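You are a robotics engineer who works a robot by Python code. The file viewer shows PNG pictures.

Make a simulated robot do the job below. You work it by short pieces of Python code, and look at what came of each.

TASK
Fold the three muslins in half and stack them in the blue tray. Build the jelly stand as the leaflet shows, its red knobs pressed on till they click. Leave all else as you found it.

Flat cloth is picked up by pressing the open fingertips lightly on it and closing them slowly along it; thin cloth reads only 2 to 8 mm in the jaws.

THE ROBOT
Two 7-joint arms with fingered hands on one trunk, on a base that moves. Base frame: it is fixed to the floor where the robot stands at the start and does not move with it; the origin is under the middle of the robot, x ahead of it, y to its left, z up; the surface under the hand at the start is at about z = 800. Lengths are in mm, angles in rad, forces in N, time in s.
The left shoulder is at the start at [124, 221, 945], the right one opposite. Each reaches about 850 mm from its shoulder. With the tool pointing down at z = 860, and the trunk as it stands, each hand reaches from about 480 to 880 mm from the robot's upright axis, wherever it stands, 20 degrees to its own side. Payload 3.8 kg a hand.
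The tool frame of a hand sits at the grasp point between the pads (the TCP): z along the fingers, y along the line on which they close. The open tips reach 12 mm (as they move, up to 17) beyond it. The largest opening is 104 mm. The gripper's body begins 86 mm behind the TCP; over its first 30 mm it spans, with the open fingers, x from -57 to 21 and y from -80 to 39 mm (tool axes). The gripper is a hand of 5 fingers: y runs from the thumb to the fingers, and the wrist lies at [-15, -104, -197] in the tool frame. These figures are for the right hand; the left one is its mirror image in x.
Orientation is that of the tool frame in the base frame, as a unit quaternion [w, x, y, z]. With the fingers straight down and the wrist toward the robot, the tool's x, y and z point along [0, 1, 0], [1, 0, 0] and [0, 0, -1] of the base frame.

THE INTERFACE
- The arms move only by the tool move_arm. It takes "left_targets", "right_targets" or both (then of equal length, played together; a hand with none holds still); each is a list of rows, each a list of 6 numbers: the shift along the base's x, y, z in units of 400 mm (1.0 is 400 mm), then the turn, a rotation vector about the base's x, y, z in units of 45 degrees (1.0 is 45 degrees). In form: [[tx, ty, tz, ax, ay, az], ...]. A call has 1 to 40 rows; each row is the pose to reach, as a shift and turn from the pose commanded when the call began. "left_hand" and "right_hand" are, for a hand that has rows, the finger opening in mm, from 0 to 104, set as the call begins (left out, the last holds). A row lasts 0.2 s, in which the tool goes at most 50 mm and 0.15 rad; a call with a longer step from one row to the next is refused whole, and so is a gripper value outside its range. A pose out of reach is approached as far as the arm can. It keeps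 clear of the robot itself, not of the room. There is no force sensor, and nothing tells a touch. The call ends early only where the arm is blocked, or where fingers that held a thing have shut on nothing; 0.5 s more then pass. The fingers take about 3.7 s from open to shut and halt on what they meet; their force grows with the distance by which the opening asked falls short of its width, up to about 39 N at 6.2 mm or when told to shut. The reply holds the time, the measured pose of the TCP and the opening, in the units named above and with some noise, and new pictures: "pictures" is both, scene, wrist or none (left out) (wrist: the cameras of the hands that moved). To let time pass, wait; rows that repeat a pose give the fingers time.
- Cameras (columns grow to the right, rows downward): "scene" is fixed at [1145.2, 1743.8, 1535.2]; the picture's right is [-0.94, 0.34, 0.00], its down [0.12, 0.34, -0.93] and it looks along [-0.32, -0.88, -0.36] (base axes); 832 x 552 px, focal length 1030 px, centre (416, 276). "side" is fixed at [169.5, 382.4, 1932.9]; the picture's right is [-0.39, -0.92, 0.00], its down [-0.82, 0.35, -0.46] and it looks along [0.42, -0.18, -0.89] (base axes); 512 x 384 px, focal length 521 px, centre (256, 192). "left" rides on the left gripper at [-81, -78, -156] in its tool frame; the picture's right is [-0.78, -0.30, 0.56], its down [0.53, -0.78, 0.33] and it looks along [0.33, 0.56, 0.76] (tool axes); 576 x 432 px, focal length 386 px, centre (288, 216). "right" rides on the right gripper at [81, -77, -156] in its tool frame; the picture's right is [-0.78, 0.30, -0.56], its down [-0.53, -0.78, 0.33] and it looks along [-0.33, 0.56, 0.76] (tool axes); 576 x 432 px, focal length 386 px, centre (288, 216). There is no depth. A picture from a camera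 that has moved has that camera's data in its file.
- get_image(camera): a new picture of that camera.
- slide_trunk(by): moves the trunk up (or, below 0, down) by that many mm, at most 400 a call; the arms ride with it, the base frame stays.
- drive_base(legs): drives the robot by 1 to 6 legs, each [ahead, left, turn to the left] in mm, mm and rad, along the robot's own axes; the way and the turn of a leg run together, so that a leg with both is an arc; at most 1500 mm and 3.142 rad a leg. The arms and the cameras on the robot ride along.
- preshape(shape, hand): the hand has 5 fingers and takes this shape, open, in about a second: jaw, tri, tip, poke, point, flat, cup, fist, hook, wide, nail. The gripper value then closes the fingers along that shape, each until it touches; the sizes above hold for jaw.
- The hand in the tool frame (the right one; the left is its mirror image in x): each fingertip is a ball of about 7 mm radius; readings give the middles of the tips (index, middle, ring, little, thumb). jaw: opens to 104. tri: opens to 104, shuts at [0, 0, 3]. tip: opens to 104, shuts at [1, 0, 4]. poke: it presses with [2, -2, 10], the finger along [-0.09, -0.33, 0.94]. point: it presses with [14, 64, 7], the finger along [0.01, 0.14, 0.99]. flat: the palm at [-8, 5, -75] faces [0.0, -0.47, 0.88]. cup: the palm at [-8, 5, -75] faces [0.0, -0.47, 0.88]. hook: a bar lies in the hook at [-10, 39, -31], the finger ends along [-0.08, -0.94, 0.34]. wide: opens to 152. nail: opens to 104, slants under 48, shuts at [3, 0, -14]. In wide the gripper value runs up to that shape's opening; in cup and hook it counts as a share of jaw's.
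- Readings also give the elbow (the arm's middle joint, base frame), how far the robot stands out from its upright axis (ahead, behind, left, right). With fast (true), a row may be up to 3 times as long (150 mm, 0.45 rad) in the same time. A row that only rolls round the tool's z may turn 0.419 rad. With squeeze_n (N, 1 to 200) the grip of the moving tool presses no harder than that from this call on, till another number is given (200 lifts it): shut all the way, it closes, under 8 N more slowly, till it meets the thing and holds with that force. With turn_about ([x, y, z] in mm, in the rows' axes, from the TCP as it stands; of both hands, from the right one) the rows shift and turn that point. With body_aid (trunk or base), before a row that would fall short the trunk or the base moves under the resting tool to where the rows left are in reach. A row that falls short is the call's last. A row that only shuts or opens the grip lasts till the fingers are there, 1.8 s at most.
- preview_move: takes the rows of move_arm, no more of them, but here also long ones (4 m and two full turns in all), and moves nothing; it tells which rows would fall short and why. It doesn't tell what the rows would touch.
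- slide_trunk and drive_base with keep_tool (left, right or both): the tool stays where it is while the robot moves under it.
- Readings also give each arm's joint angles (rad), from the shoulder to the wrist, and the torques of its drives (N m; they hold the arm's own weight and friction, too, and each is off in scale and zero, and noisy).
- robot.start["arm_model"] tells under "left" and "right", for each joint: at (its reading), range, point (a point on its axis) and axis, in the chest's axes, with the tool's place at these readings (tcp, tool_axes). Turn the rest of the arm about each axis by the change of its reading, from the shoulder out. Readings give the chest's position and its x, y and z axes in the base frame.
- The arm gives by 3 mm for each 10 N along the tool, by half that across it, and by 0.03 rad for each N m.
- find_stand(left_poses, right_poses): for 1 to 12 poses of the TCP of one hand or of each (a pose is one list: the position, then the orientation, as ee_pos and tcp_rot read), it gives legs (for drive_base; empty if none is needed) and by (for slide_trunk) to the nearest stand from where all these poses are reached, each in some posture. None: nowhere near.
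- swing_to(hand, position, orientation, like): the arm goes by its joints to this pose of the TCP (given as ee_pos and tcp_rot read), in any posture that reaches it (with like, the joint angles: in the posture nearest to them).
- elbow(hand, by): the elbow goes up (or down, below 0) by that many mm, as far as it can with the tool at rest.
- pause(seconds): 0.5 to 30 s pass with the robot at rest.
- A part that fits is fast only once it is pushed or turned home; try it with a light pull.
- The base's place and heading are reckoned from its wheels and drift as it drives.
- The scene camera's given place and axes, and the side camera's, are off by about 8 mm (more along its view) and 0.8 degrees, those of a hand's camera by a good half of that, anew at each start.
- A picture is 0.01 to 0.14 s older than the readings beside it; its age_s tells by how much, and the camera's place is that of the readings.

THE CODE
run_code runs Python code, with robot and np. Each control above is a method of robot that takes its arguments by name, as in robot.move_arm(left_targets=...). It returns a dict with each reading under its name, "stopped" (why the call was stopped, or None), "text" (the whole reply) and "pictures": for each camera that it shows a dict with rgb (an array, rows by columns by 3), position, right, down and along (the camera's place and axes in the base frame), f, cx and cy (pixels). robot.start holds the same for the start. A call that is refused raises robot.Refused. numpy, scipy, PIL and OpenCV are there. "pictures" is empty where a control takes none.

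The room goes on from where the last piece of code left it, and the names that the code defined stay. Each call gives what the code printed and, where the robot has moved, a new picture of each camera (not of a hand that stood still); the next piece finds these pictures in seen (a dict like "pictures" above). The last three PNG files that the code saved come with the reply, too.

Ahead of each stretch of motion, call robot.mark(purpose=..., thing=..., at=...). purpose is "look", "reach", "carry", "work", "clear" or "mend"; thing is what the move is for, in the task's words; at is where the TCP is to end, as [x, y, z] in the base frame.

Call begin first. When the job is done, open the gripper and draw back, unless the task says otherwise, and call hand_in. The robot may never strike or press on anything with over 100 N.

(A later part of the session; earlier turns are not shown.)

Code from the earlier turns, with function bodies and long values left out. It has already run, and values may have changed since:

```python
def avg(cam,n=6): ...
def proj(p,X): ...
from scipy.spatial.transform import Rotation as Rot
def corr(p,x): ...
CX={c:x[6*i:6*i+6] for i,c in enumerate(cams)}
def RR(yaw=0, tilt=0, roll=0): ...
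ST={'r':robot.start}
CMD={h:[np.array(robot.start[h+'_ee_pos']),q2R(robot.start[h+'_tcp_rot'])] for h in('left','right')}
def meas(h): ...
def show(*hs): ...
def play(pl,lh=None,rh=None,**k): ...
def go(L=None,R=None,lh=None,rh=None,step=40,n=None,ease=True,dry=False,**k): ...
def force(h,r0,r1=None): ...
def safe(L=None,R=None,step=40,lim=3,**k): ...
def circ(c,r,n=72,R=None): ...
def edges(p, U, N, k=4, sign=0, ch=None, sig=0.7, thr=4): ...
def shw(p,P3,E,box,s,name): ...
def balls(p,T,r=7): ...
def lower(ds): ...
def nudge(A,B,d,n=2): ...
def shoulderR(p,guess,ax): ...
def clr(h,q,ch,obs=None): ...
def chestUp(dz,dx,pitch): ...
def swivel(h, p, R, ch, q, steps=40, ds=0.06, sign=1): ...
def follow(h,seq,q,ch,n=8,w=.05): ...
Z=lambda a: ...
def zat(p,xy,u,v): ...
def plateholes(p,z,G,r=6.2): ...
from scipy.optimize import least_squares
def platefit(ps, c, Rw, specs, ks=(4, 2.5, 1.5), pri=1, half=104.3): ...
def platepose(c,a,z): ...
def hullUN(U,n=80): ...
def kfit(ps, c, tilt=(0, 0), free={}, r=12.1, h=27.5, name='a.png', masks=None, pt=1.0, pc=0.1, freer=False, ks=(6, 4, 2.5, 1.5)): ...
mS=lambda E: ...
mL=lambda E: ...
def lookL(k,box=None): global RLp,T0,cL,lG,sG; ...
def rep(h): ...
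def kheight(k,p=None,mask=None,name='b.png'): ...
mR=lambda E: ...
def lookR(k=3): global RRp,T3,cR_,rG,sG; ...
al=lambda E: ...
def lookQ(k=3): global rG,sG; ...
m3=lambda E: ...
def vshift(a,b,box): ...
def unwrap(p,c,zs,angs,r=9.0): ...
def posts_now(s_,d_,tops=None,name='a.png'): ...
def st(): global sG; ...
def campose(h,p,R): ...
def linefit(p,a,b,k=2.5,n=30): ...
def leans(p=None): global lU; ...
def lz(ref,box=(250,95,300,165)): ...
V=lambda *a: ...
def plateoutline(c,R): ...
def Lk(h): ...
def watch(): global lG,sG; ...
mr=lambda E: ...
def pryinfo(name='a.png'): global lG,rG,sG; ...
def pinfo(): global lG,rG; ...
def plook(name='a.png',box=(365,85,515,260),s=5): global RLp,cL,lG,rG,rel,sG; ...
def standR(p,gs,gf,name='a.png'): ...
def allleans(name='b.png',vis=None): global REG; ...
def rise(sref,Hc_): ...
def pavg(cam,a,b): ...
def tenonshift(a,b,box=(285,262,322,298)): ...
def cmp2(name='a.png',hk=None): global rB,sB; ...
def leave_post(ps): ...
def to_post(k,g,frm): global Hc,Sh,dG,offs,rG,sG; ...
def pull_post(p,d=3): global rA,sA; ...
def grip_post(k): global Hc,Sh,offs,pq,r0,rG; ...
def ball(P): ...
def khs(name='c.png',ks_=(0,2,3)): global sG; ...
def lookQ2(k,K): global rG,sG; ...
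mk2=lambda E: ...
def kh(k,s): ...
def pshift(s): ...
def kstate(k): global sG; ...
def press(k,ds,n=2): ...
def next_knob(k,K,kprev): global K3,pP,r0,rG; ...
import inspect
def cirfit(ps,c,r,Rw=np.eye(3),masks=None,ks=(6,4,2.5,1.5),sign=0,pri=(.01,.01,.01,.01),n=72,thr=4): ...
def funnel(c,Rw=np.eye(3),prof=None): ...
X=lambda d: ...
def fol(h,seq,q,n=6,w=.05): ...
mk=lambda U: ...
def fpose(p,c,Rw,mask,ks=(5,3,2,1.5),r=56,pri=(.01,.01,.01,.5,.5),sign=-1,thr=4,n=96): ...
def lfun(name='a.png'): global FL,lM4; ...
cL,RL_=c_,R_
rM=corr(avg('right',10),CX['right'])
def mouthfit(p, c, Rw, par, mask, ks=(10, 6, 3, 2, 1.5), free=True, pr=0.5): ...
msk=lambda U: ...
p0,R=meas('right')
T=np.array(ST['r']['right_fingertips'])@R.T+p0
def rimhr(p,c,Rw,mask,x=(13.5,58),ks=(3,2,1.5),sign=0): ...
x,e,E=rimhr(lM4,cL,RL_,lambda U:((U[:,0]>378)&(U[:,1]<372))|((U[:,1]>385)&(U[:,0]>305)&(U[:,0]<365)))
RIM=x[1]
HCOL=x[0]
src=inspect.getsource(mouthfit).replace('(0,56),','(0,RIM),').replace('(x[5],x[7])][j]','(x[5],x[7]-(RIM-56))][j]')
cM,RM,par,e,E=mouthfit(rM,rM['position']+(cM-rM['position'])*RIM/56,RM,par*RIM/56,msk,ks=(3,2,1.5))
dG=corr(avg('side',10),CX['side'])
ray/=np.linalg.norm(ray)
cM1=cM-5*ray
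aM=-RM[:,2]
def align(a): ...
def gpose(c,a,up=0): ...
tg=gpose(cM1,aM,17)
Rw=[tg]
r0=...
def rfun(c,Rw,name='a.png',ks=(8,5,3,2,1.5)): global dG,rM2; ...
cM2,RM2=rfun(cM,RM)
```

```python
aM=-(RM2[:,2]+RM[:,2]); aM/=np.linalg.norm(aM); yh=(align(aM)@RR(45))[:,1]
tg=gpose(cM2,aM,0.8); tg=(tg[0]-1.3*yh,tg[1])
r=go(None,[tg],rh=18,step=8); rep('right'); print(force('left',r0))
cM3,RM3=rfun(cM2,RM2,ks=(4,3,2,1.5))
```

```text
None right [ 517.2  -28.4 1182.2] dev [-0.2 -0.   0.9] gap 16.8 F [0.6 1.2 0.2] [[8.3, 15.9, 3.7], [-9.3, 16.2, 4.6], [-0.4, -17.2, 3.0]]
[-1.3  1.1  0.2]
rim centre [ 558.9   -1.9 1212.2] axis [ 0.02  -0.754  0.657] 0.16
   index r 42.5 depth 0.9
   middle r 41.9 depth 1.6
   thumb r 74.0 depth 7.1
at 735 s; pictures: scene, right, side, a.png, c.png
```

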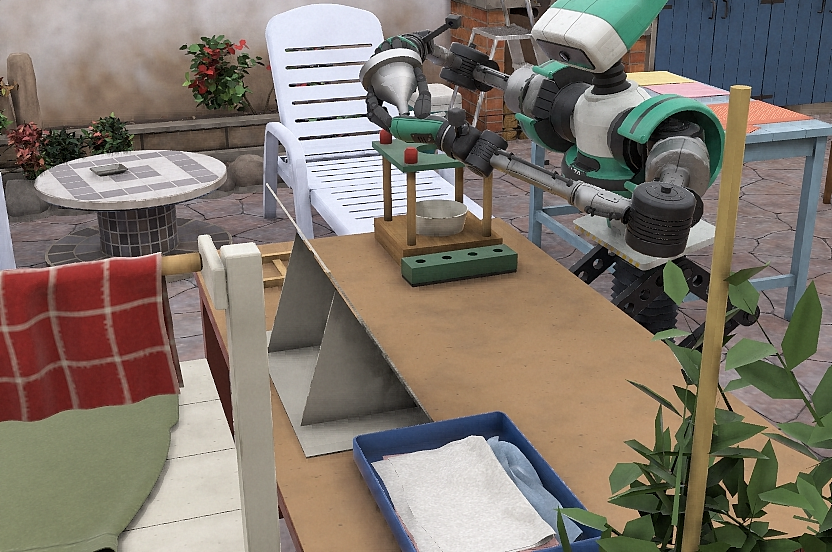

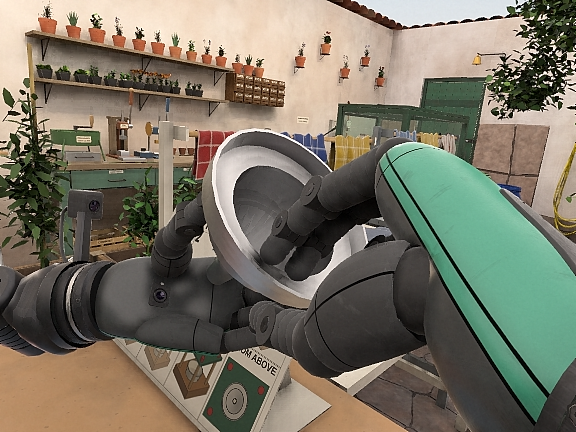

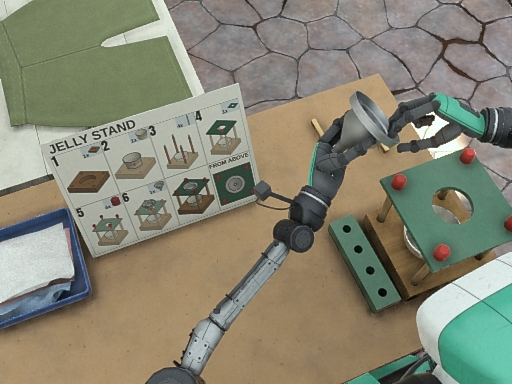

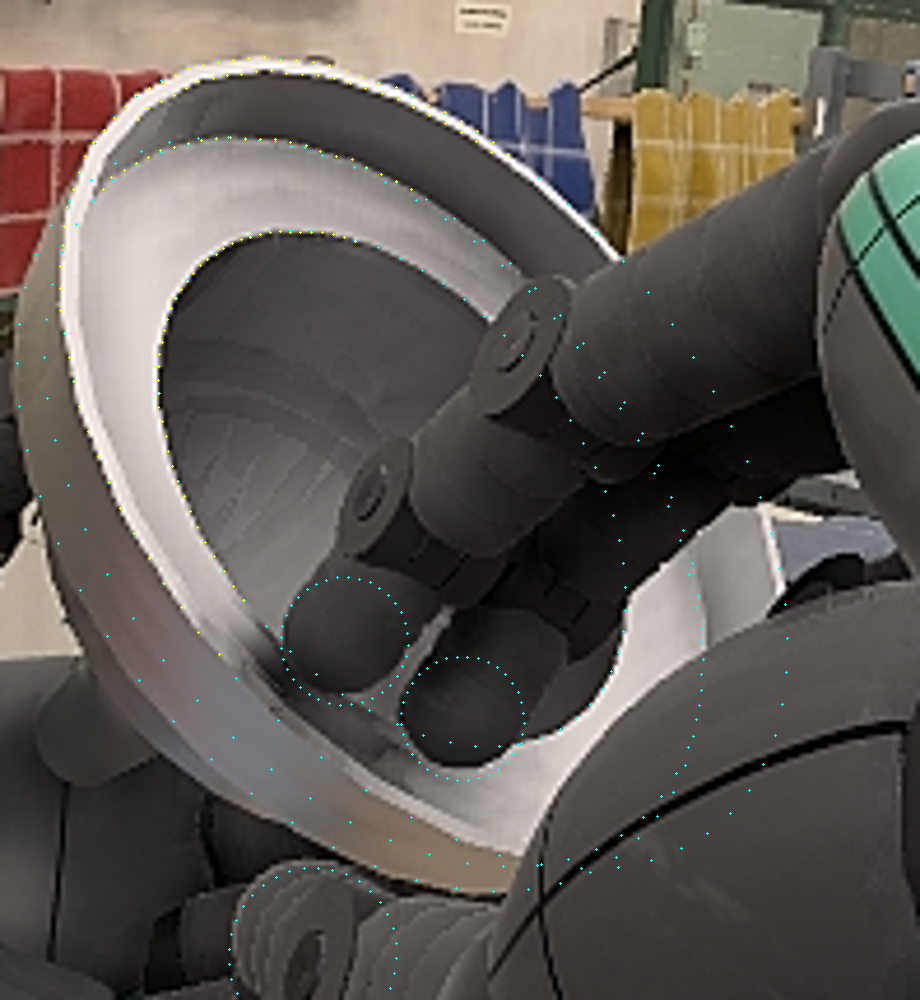

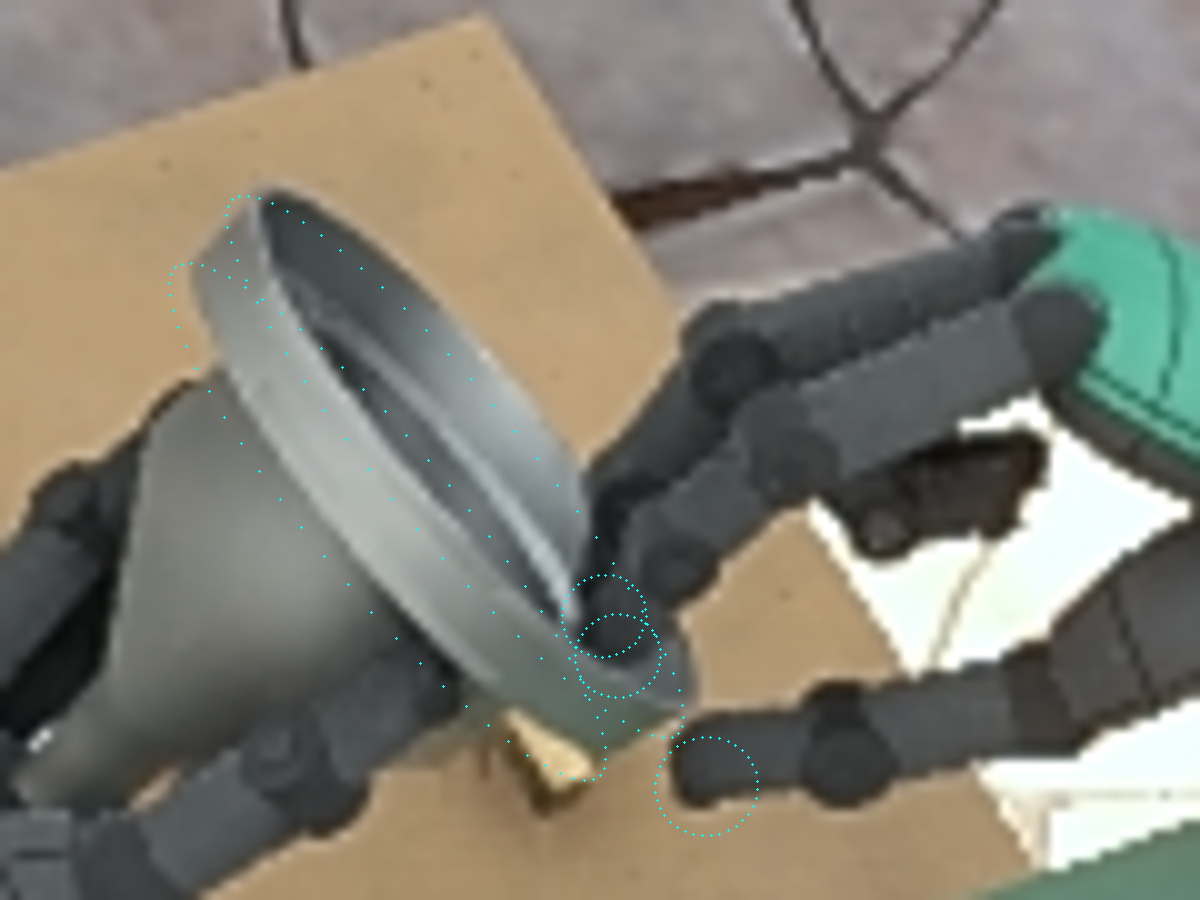

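```python
p1=CMD['right'][0]-1.6*aM; Rg=CMD['right'][1]
r=play({'right':[(p1,Rg)]*7},rh=0,squeeze_n=25); rep('right'); print(force('left',r0), r['left_finger_gap'])
cM3,RM3=rfun(cM3,RM3,ks=(6,4,3,2,1.5))
```

```text
None right [ 517.6  -27.6 1180.6] dev [ 0.3 -0.4  0.4] gap 0.0 F [2.5 1.  1.4] [[8.5, 6.5, 4.2], [-6.4, 5.0, 1.8], [1.6, -6.2, 3.5]]
[-2.2  0.1 -0.7] 76.0
rim centre [ 558.    -2.5 1212. ] axis [-0.006 -0.78   0.625] 0.12
   index r 50.5 depth 3.0
   middle r 52.2 depth 0.6
   thumb r 62.5 depth 4.3
at 737 s; pictures: scene, right, side, a.png, c.png
```

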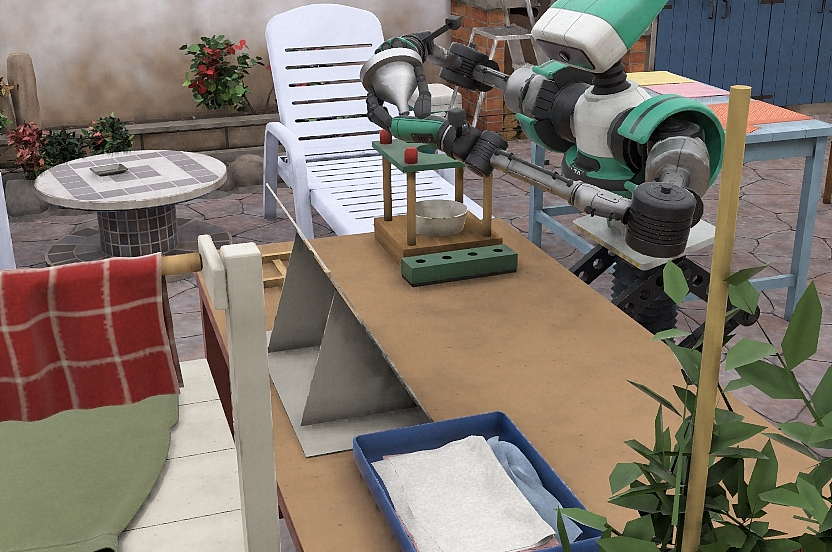

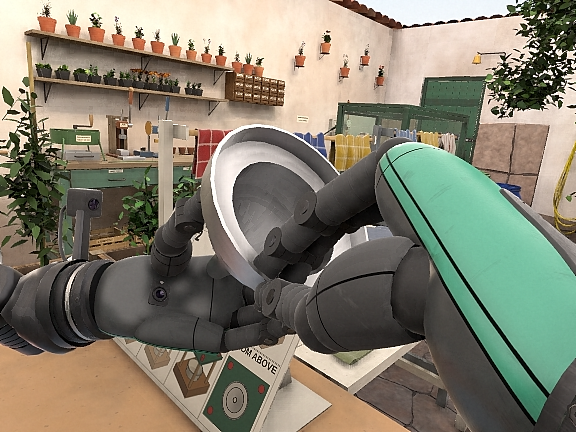

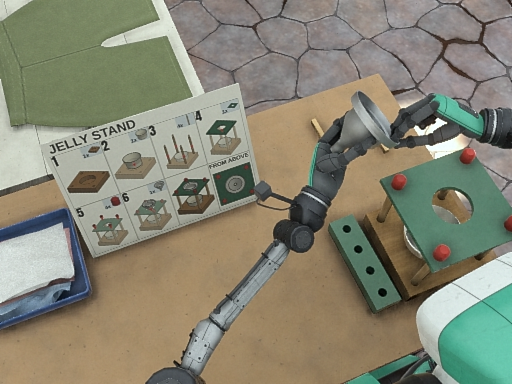

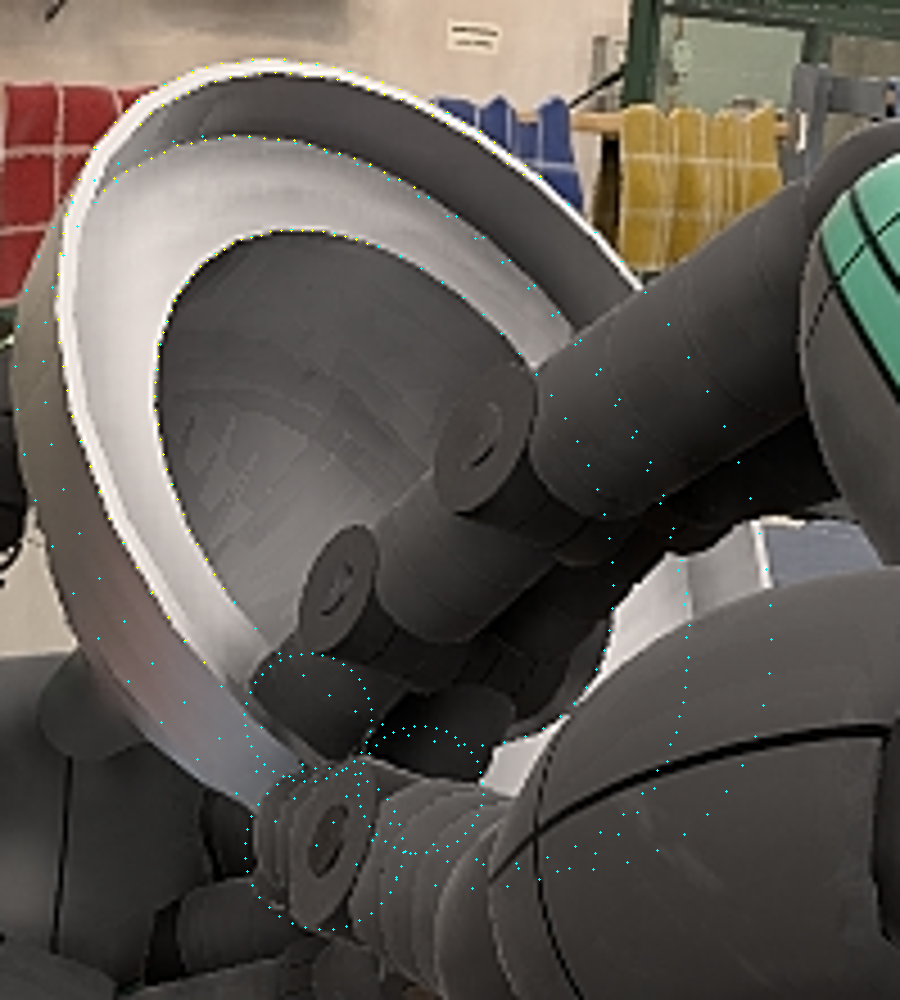

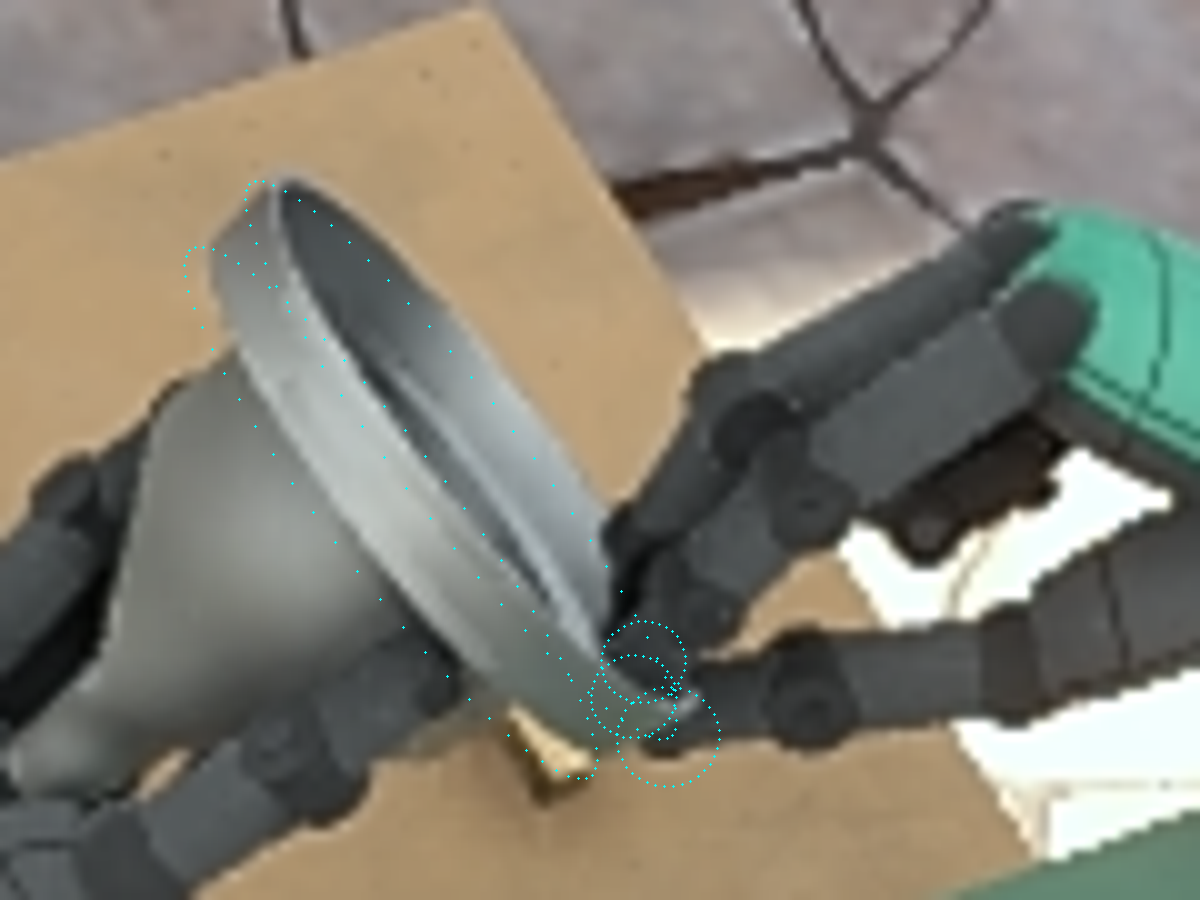

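```python
p1=CMD['right'][0]+1.0*yh
r=play({'right':[(p1,Rg)]*4},rh=13); rep('right'); print(force('left',r0), r['left_finger_gap'])
cM3,RM3=rfun(cM3,RM3,ks=(6,4,3,2,1.5))
```

```text
None right [ 517.9  -27.4 1181.1] dev [-0.1 -0.7  0.4] gap 13.2 F [-0.2 -0.2  0.1] [[9.0, 13.5, 4.3], [-8.0, 13.1, 4.2], [0.5, -14.9, 3.7]]
[-0.5  0.4  0.3] 75.0
rim centre [ 558.8   -2.  1212.1] axis [ 0.007 -0.768  0.64 ] 0.15
   index r 44.1 depth 2.4
   middle r 44.3 depth 2.2
   thumb r 71.2 depth 7.0
at 739 s; pictures: scene, right, side, a.png, c.png
```

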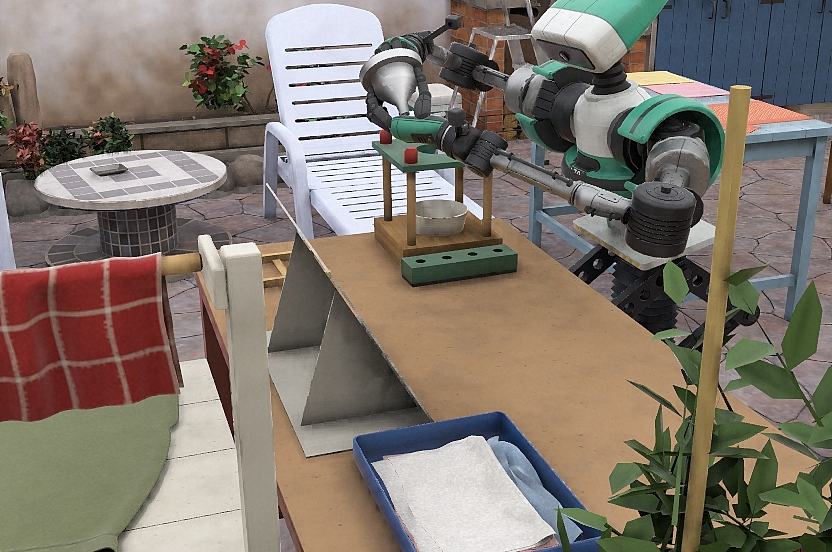

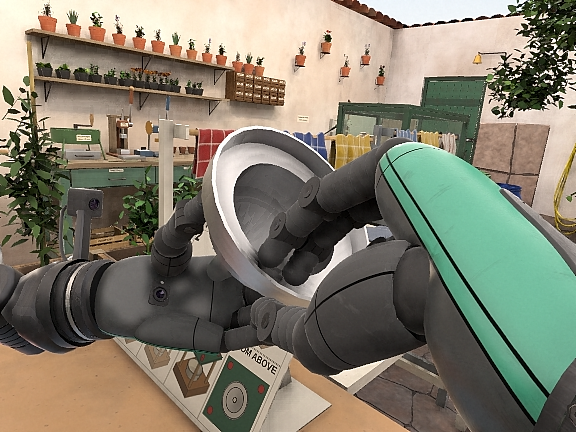

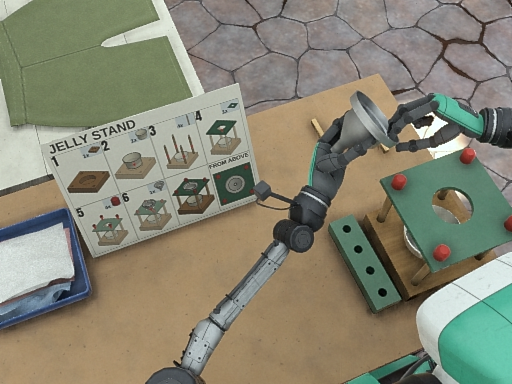

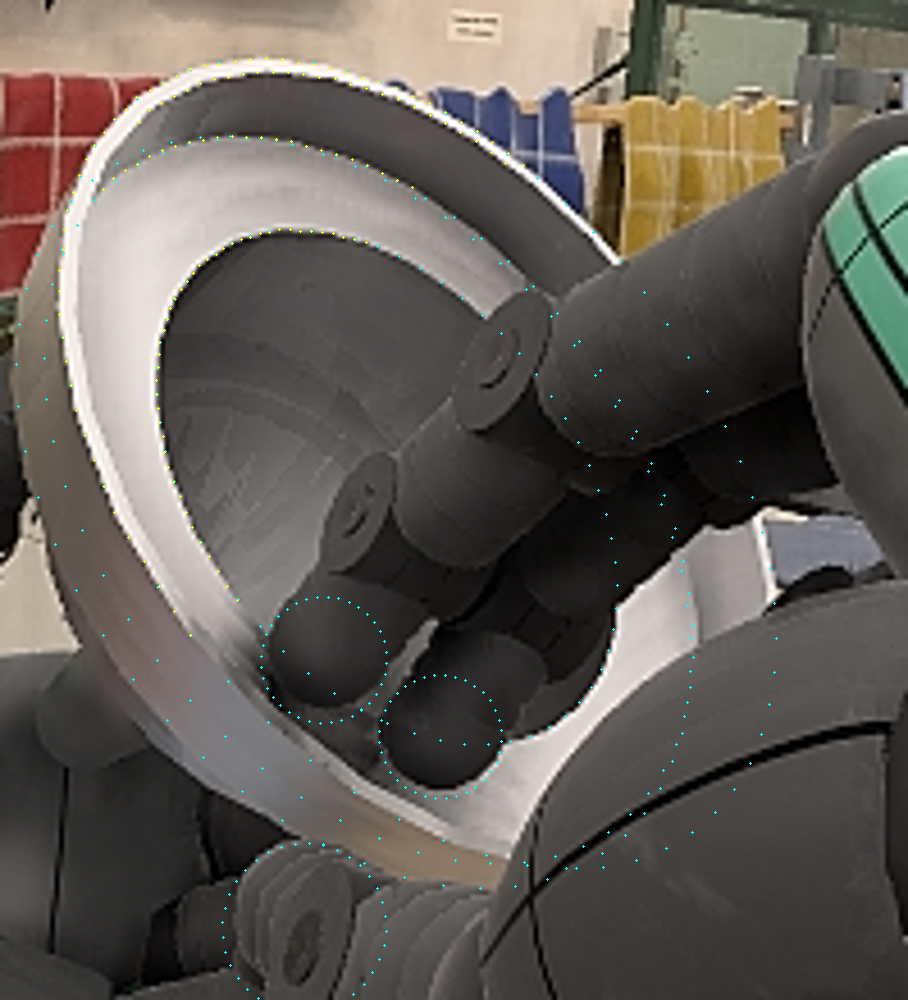

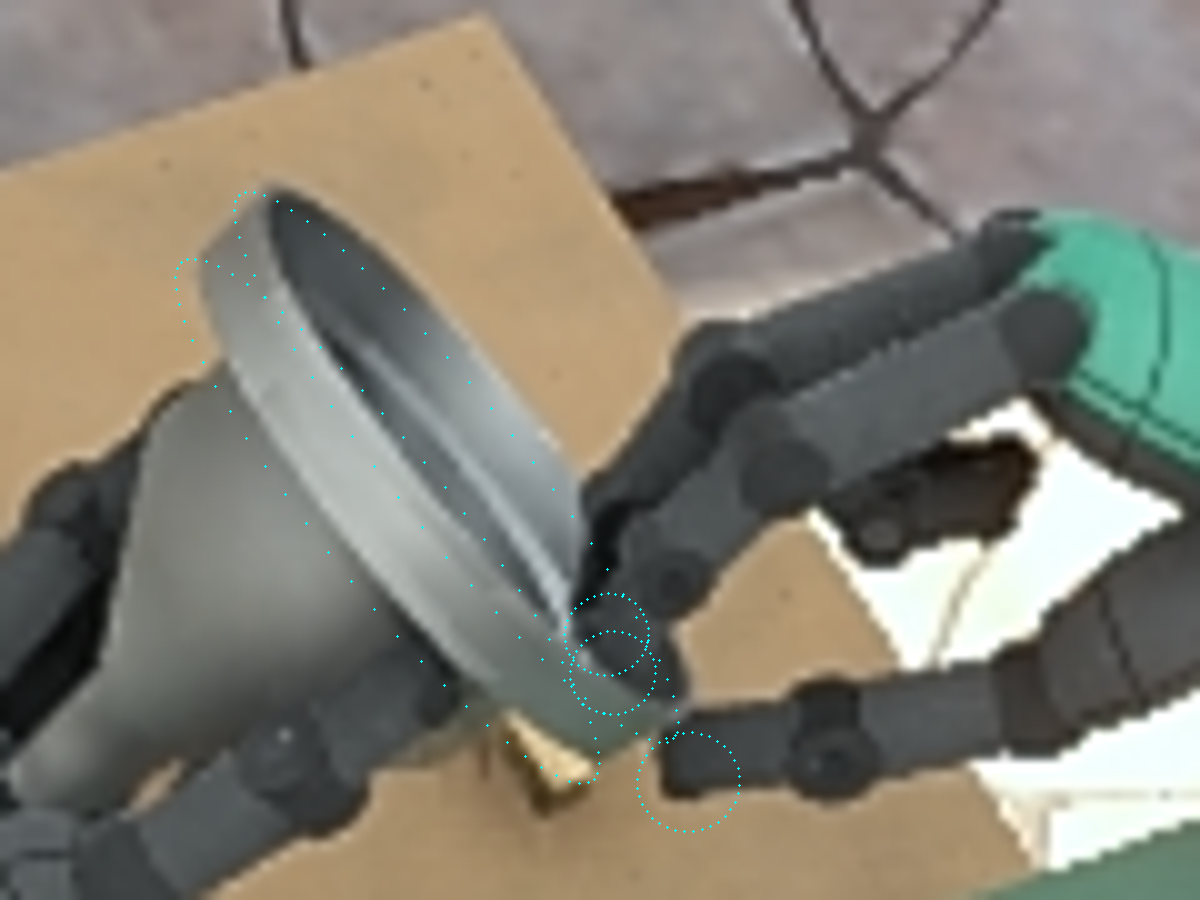

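```python
aM=-RM3[:,2]; p1=CMD['right'][0]+1.0*yh-2.6*aM
r=play({'right':[(p1,Rg)]*2}); rep('right'); print(force('left',r0), r['left_finger_gap'])
cM3,RM3=rfun(cM3,RM3,ks=(4,3,2,1.5))
```

```text
None right [ 518.4  -24.6 1179.8] dev [-0.3 -0.3  0.2] gap 13.4 F [-0.3 -1.3  0.8] [[9.1, 13.1, 4.7], [-9.1, 13.8, 3.9], [0.5, -14.9, 3.7]]
[-0.6  1.2 -0.5] 75.0
rim centre [ 558.1   -2.5 1210.9] axis [-0.019 -0.793  0.609] 0.14
   index r 42.6 depth 3.7
   middle r 41.7 depth 2.4
   thumb r 69.3 depth 6.5
at 740 s; pictures: scene, side, a.png, c.png
```

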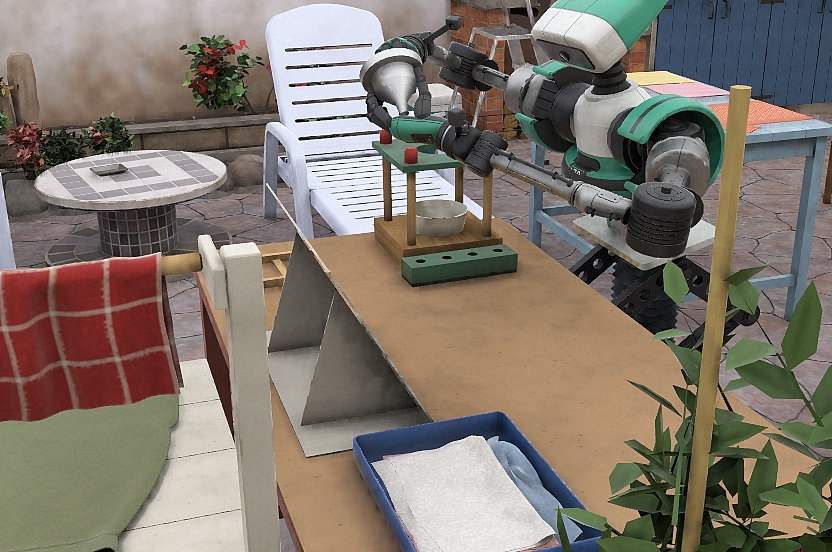

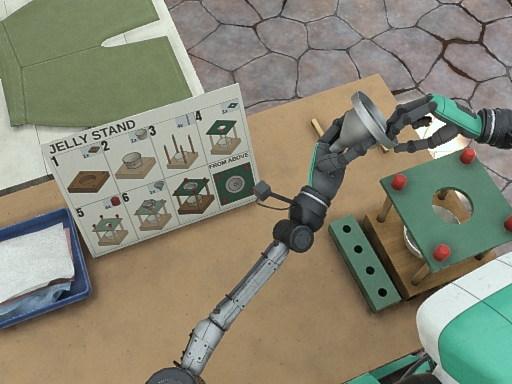

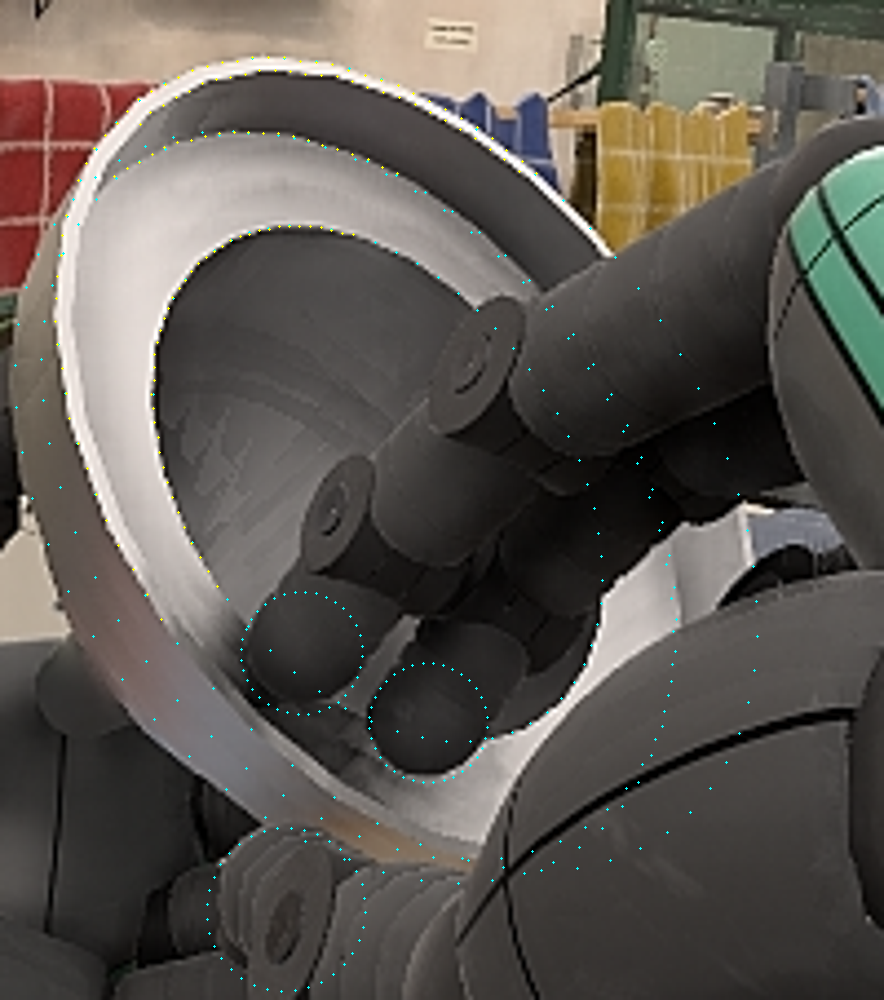

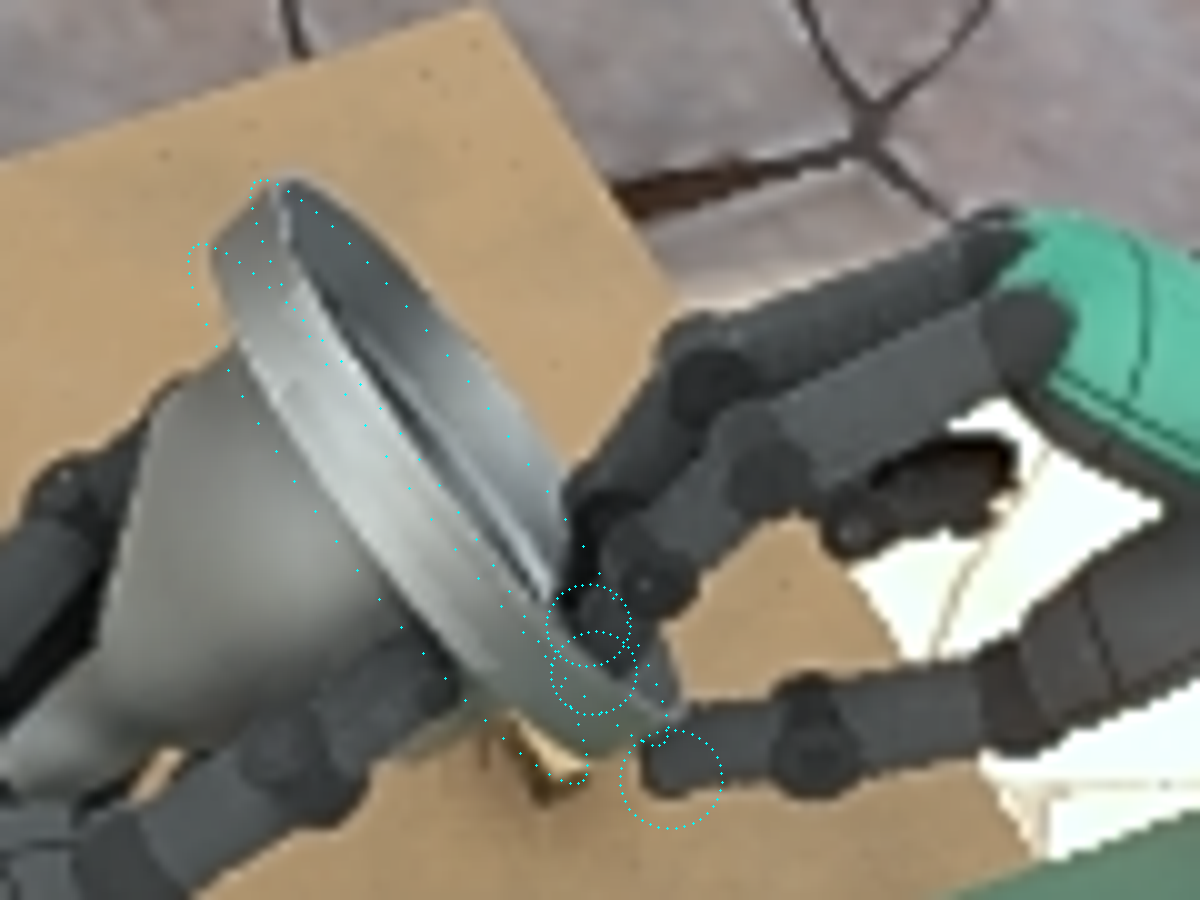

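```python
aM=-RM3[:,2]; p1=CMD['right'][0]-1.0*yh+0.4*aM
r=play({'right':[(p1,Rg)]*7},rh=0,squeeze_n=25); rep('right'); print(force('left',r0), r['left_finger_gap'])
cM3,RM3=rfun(cM3,RM3,ks=(5,4,3,2,1.5))
```

```text
None right [ 517.9  -25.4 1179.3] dev [-0.1 -0.4 -0. ] gap 0.0 F [-0.1 -2.6 -0. ] [[11.6, 5.8, 3.1], [-8.5, 3.9, 2.7], [0.5, -7.2, 2.1]]
[-2.5  2.   0.1] 74.8
rim centre [ 556.9   -2.5 1211.1] axis [-0.017 -0.794  0.608] 0.17
   index r 50.3 depth 3.0
   middle r 51.9 depth 2.4
   thumb r 62.1 depth 3.6
at 742 s; pictures: scene, right, side, a.png, c.png
```

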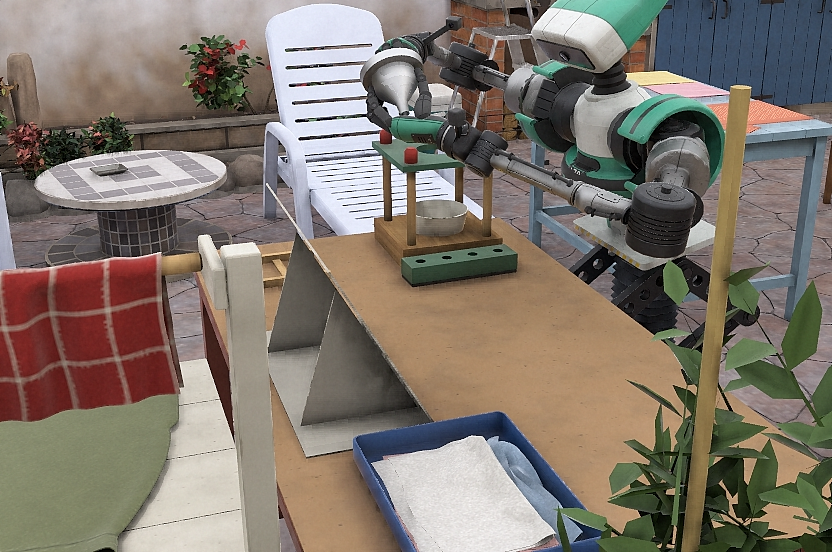

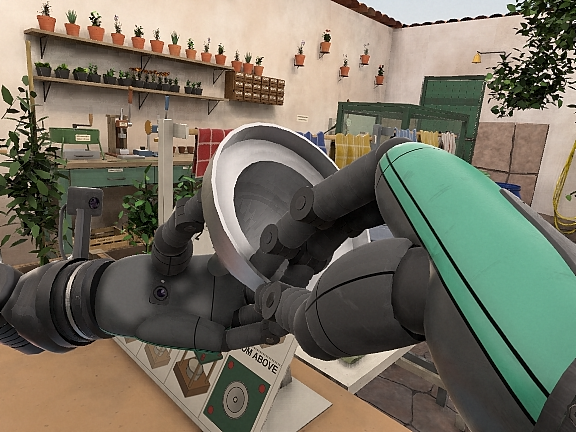

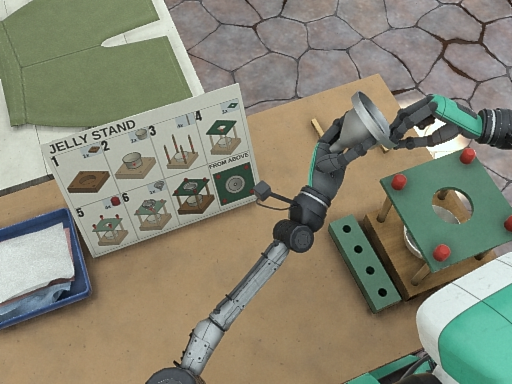

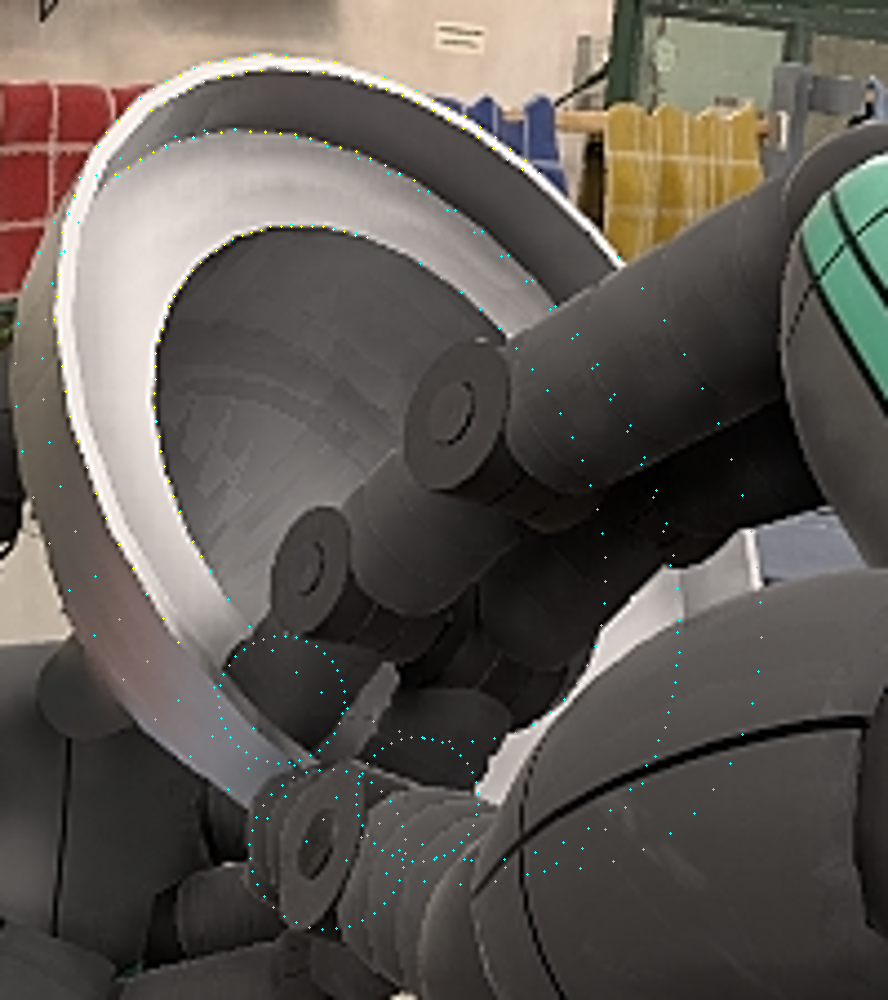

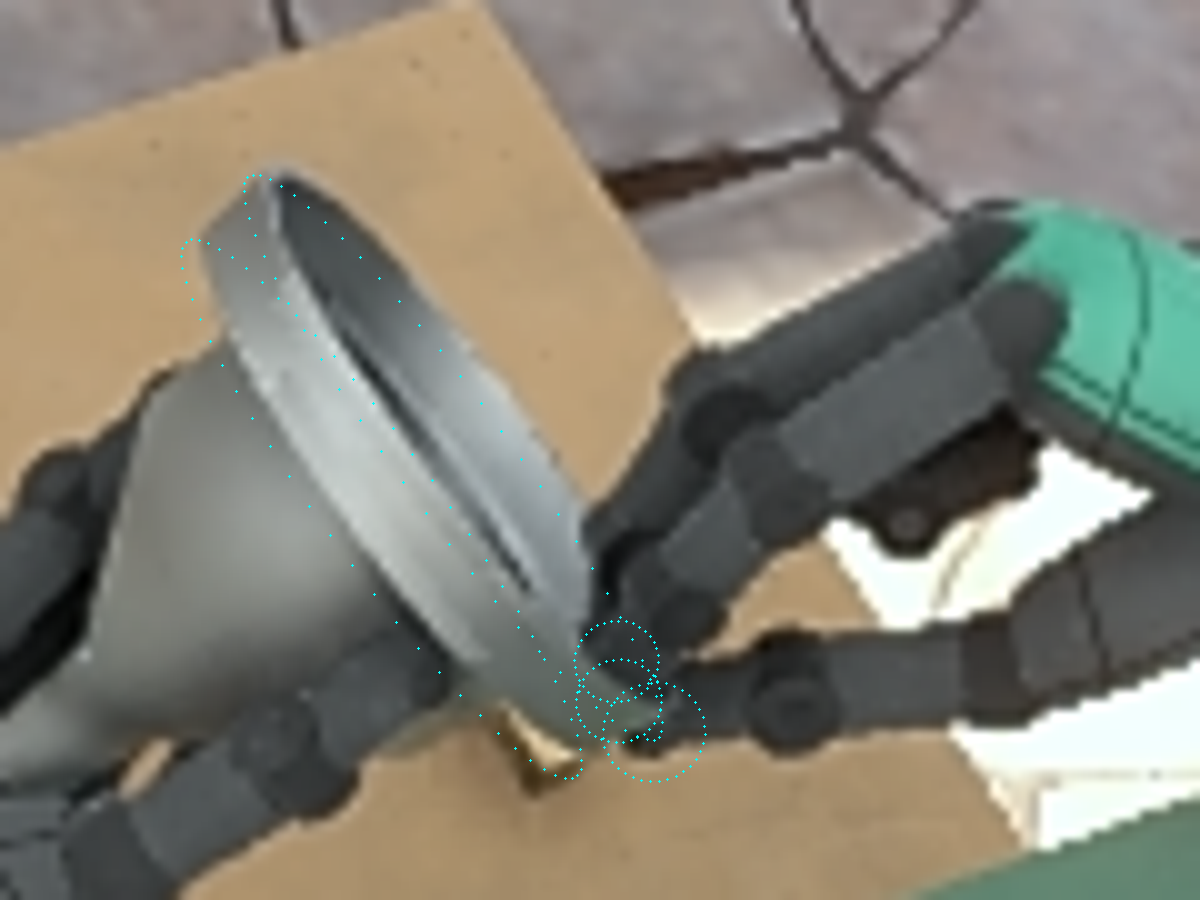

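```python
def infR(c,Rw):
    p0,R=meas('right'); v=R.T@(c-p0); a=R.T@(-Rw[:,2]); print('   in right tool: centre',v.round(1),'pitch %.1f roll %.1f'%(np.degrees(np.arctan2(a[1],-a[2])),np.degrees(np.arctan2(a[0],-a[2])))); return v,R.T@Rw
FR=infR(cM3,RM3)
robot.mark(purpose='clear',thing='funnel',at=list(CMD['left'][0]))
r=play({'left':[tuple(CMD['left'])]*5},lh=90); print(r['stopped'],r['left_finger_gap'],r['right_finger_gap'],r['right_fingertips'],force('right',r0))
cM3,RM3=rfun(cM3,RM3,ks=(10,7,4,3,2,1.5)); FR=infR(cM3,RM3)
```

```text
in right tool: centre [ 0.6 54.8  7.4] pitch 8.2 roll -1.3
None 90.5 0.0 [[8.1, 6.4, 3.6], [-10.1, 4.7, 4.1], [-24.6, -3.0, -65.8], [-36.9, -5.7, -71.3], [-1.3, -7.3, 2.2]] [-1.7 -2.5 -0.1]
rim centre [ 557.5    2.5 1207.6] axis [ 0.055 -0.738  0.672] 0.13
   index r 49.7 depth 2.7
   middle r 51.7 depth 3.3
   thumb r 62.7 depth 4.6
   in right tool: centre [ 0.1 54.6 13.4] pitch 14.5 roll -0.9
at 744 s; pictures: scene, left, side, a.png, c.png
```

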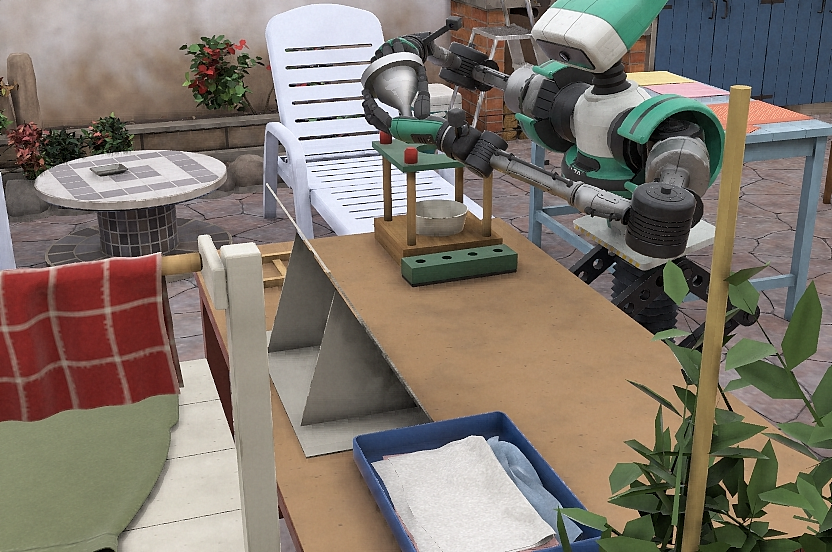

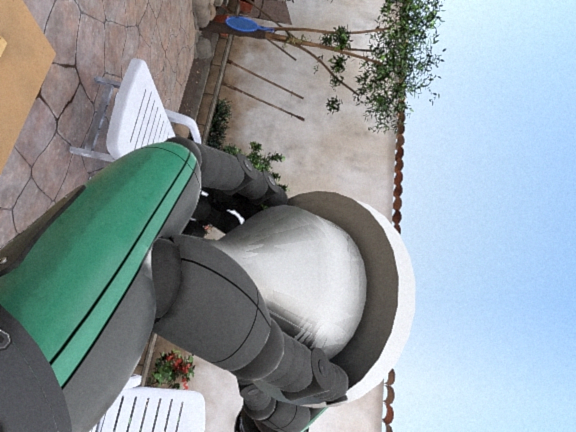

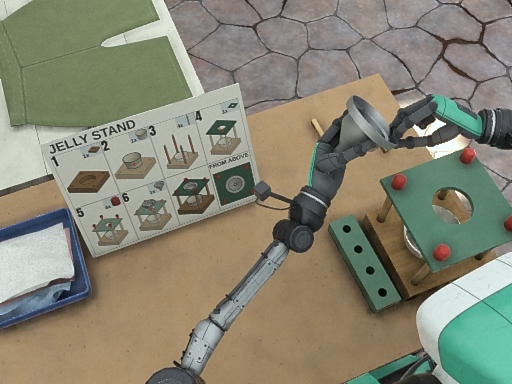

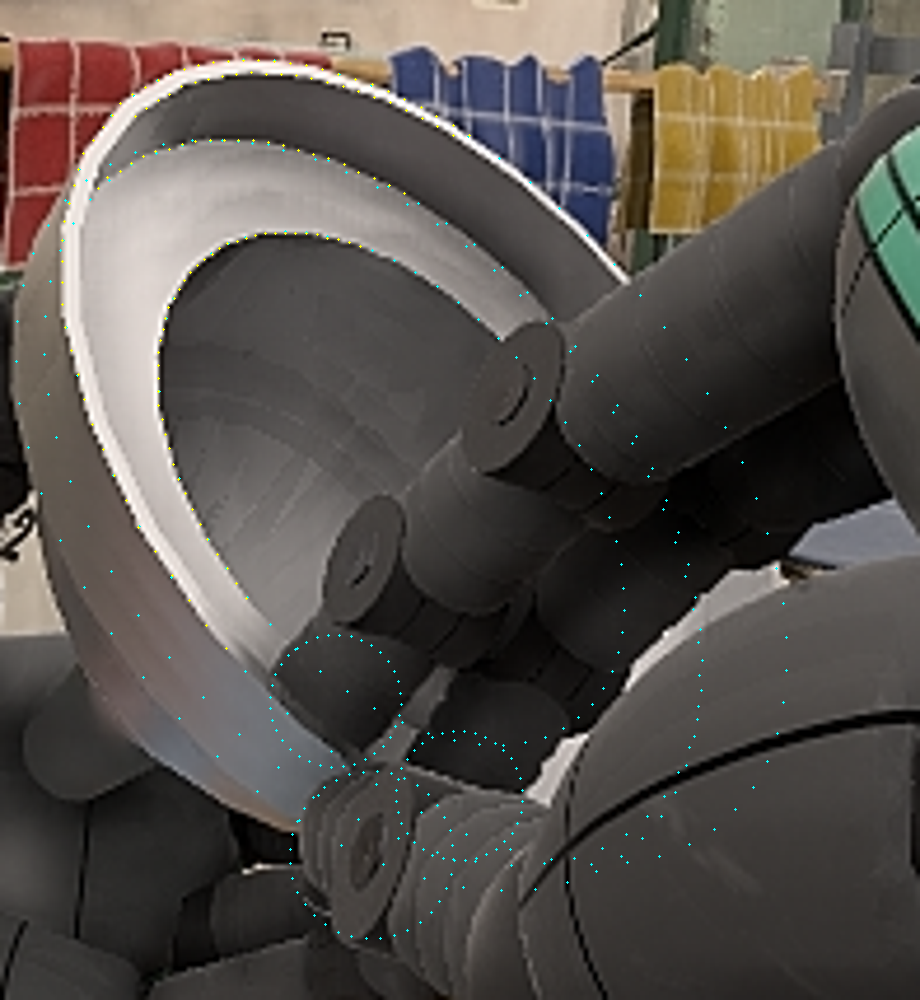

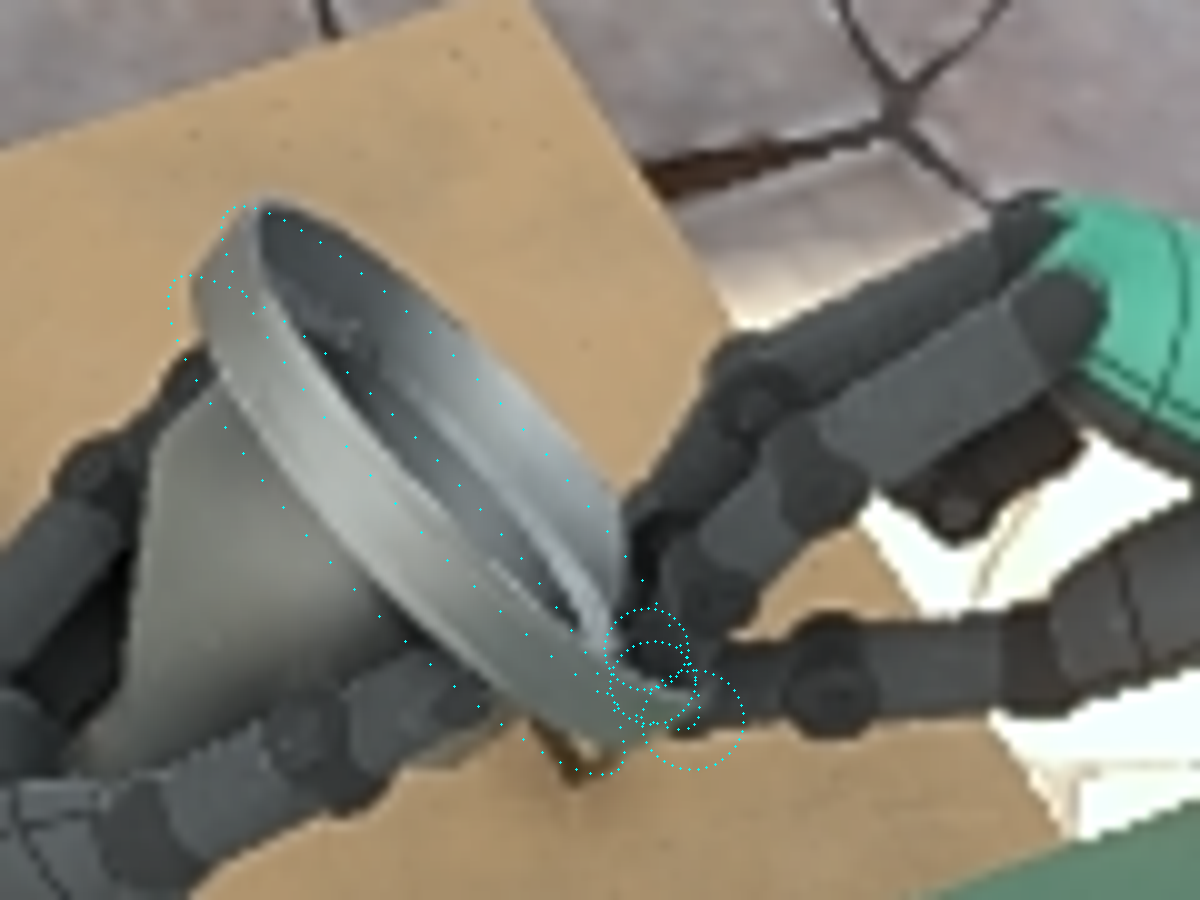

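```python
pl0,Rl0=CMD['left']; aM=-RM3[:,2]
robot.mark(purpose='clear',thing='funnel',at=list(pl0-100*aM))
r=play({'left':[(pl0-d*aM,Rl0) for d in (3,8,13,16)]},lh=100); print(r['stopped'],r['left_finger_gap'],r['right_finger_gap'],r['right_fingertips'],force('right',r0))
cM3,RM3=rfun(cM3,RM3,ks=(10,7,4,3,2,1.5)); FR=infR(cM3,RM3)
```

```text
None 97.0 0.4 [[6.8, 7.1, 3.2], [-8.9, 4.9, 3.4], [-24.6, -3.0, -65.8], [-36.9, -5.7, -71.3], [-1.0, -5.9, 2.0]] [-0.4 -0.9 -1.1]
rim centre [ 525.1  -35.3 1208.3] axis [ 0.249 -0.622  0.742] 0.22
   index r 0.8 depth 29.9
   middle r 16.6 depth 30.1
   thumb r 14.9 depth 34.4
   in right tool: centre [  5.8  21.  -23.3] pitch 27.8 roll -3.9
at 745 s; pictures: scene, left, side, a.png, c.png
```

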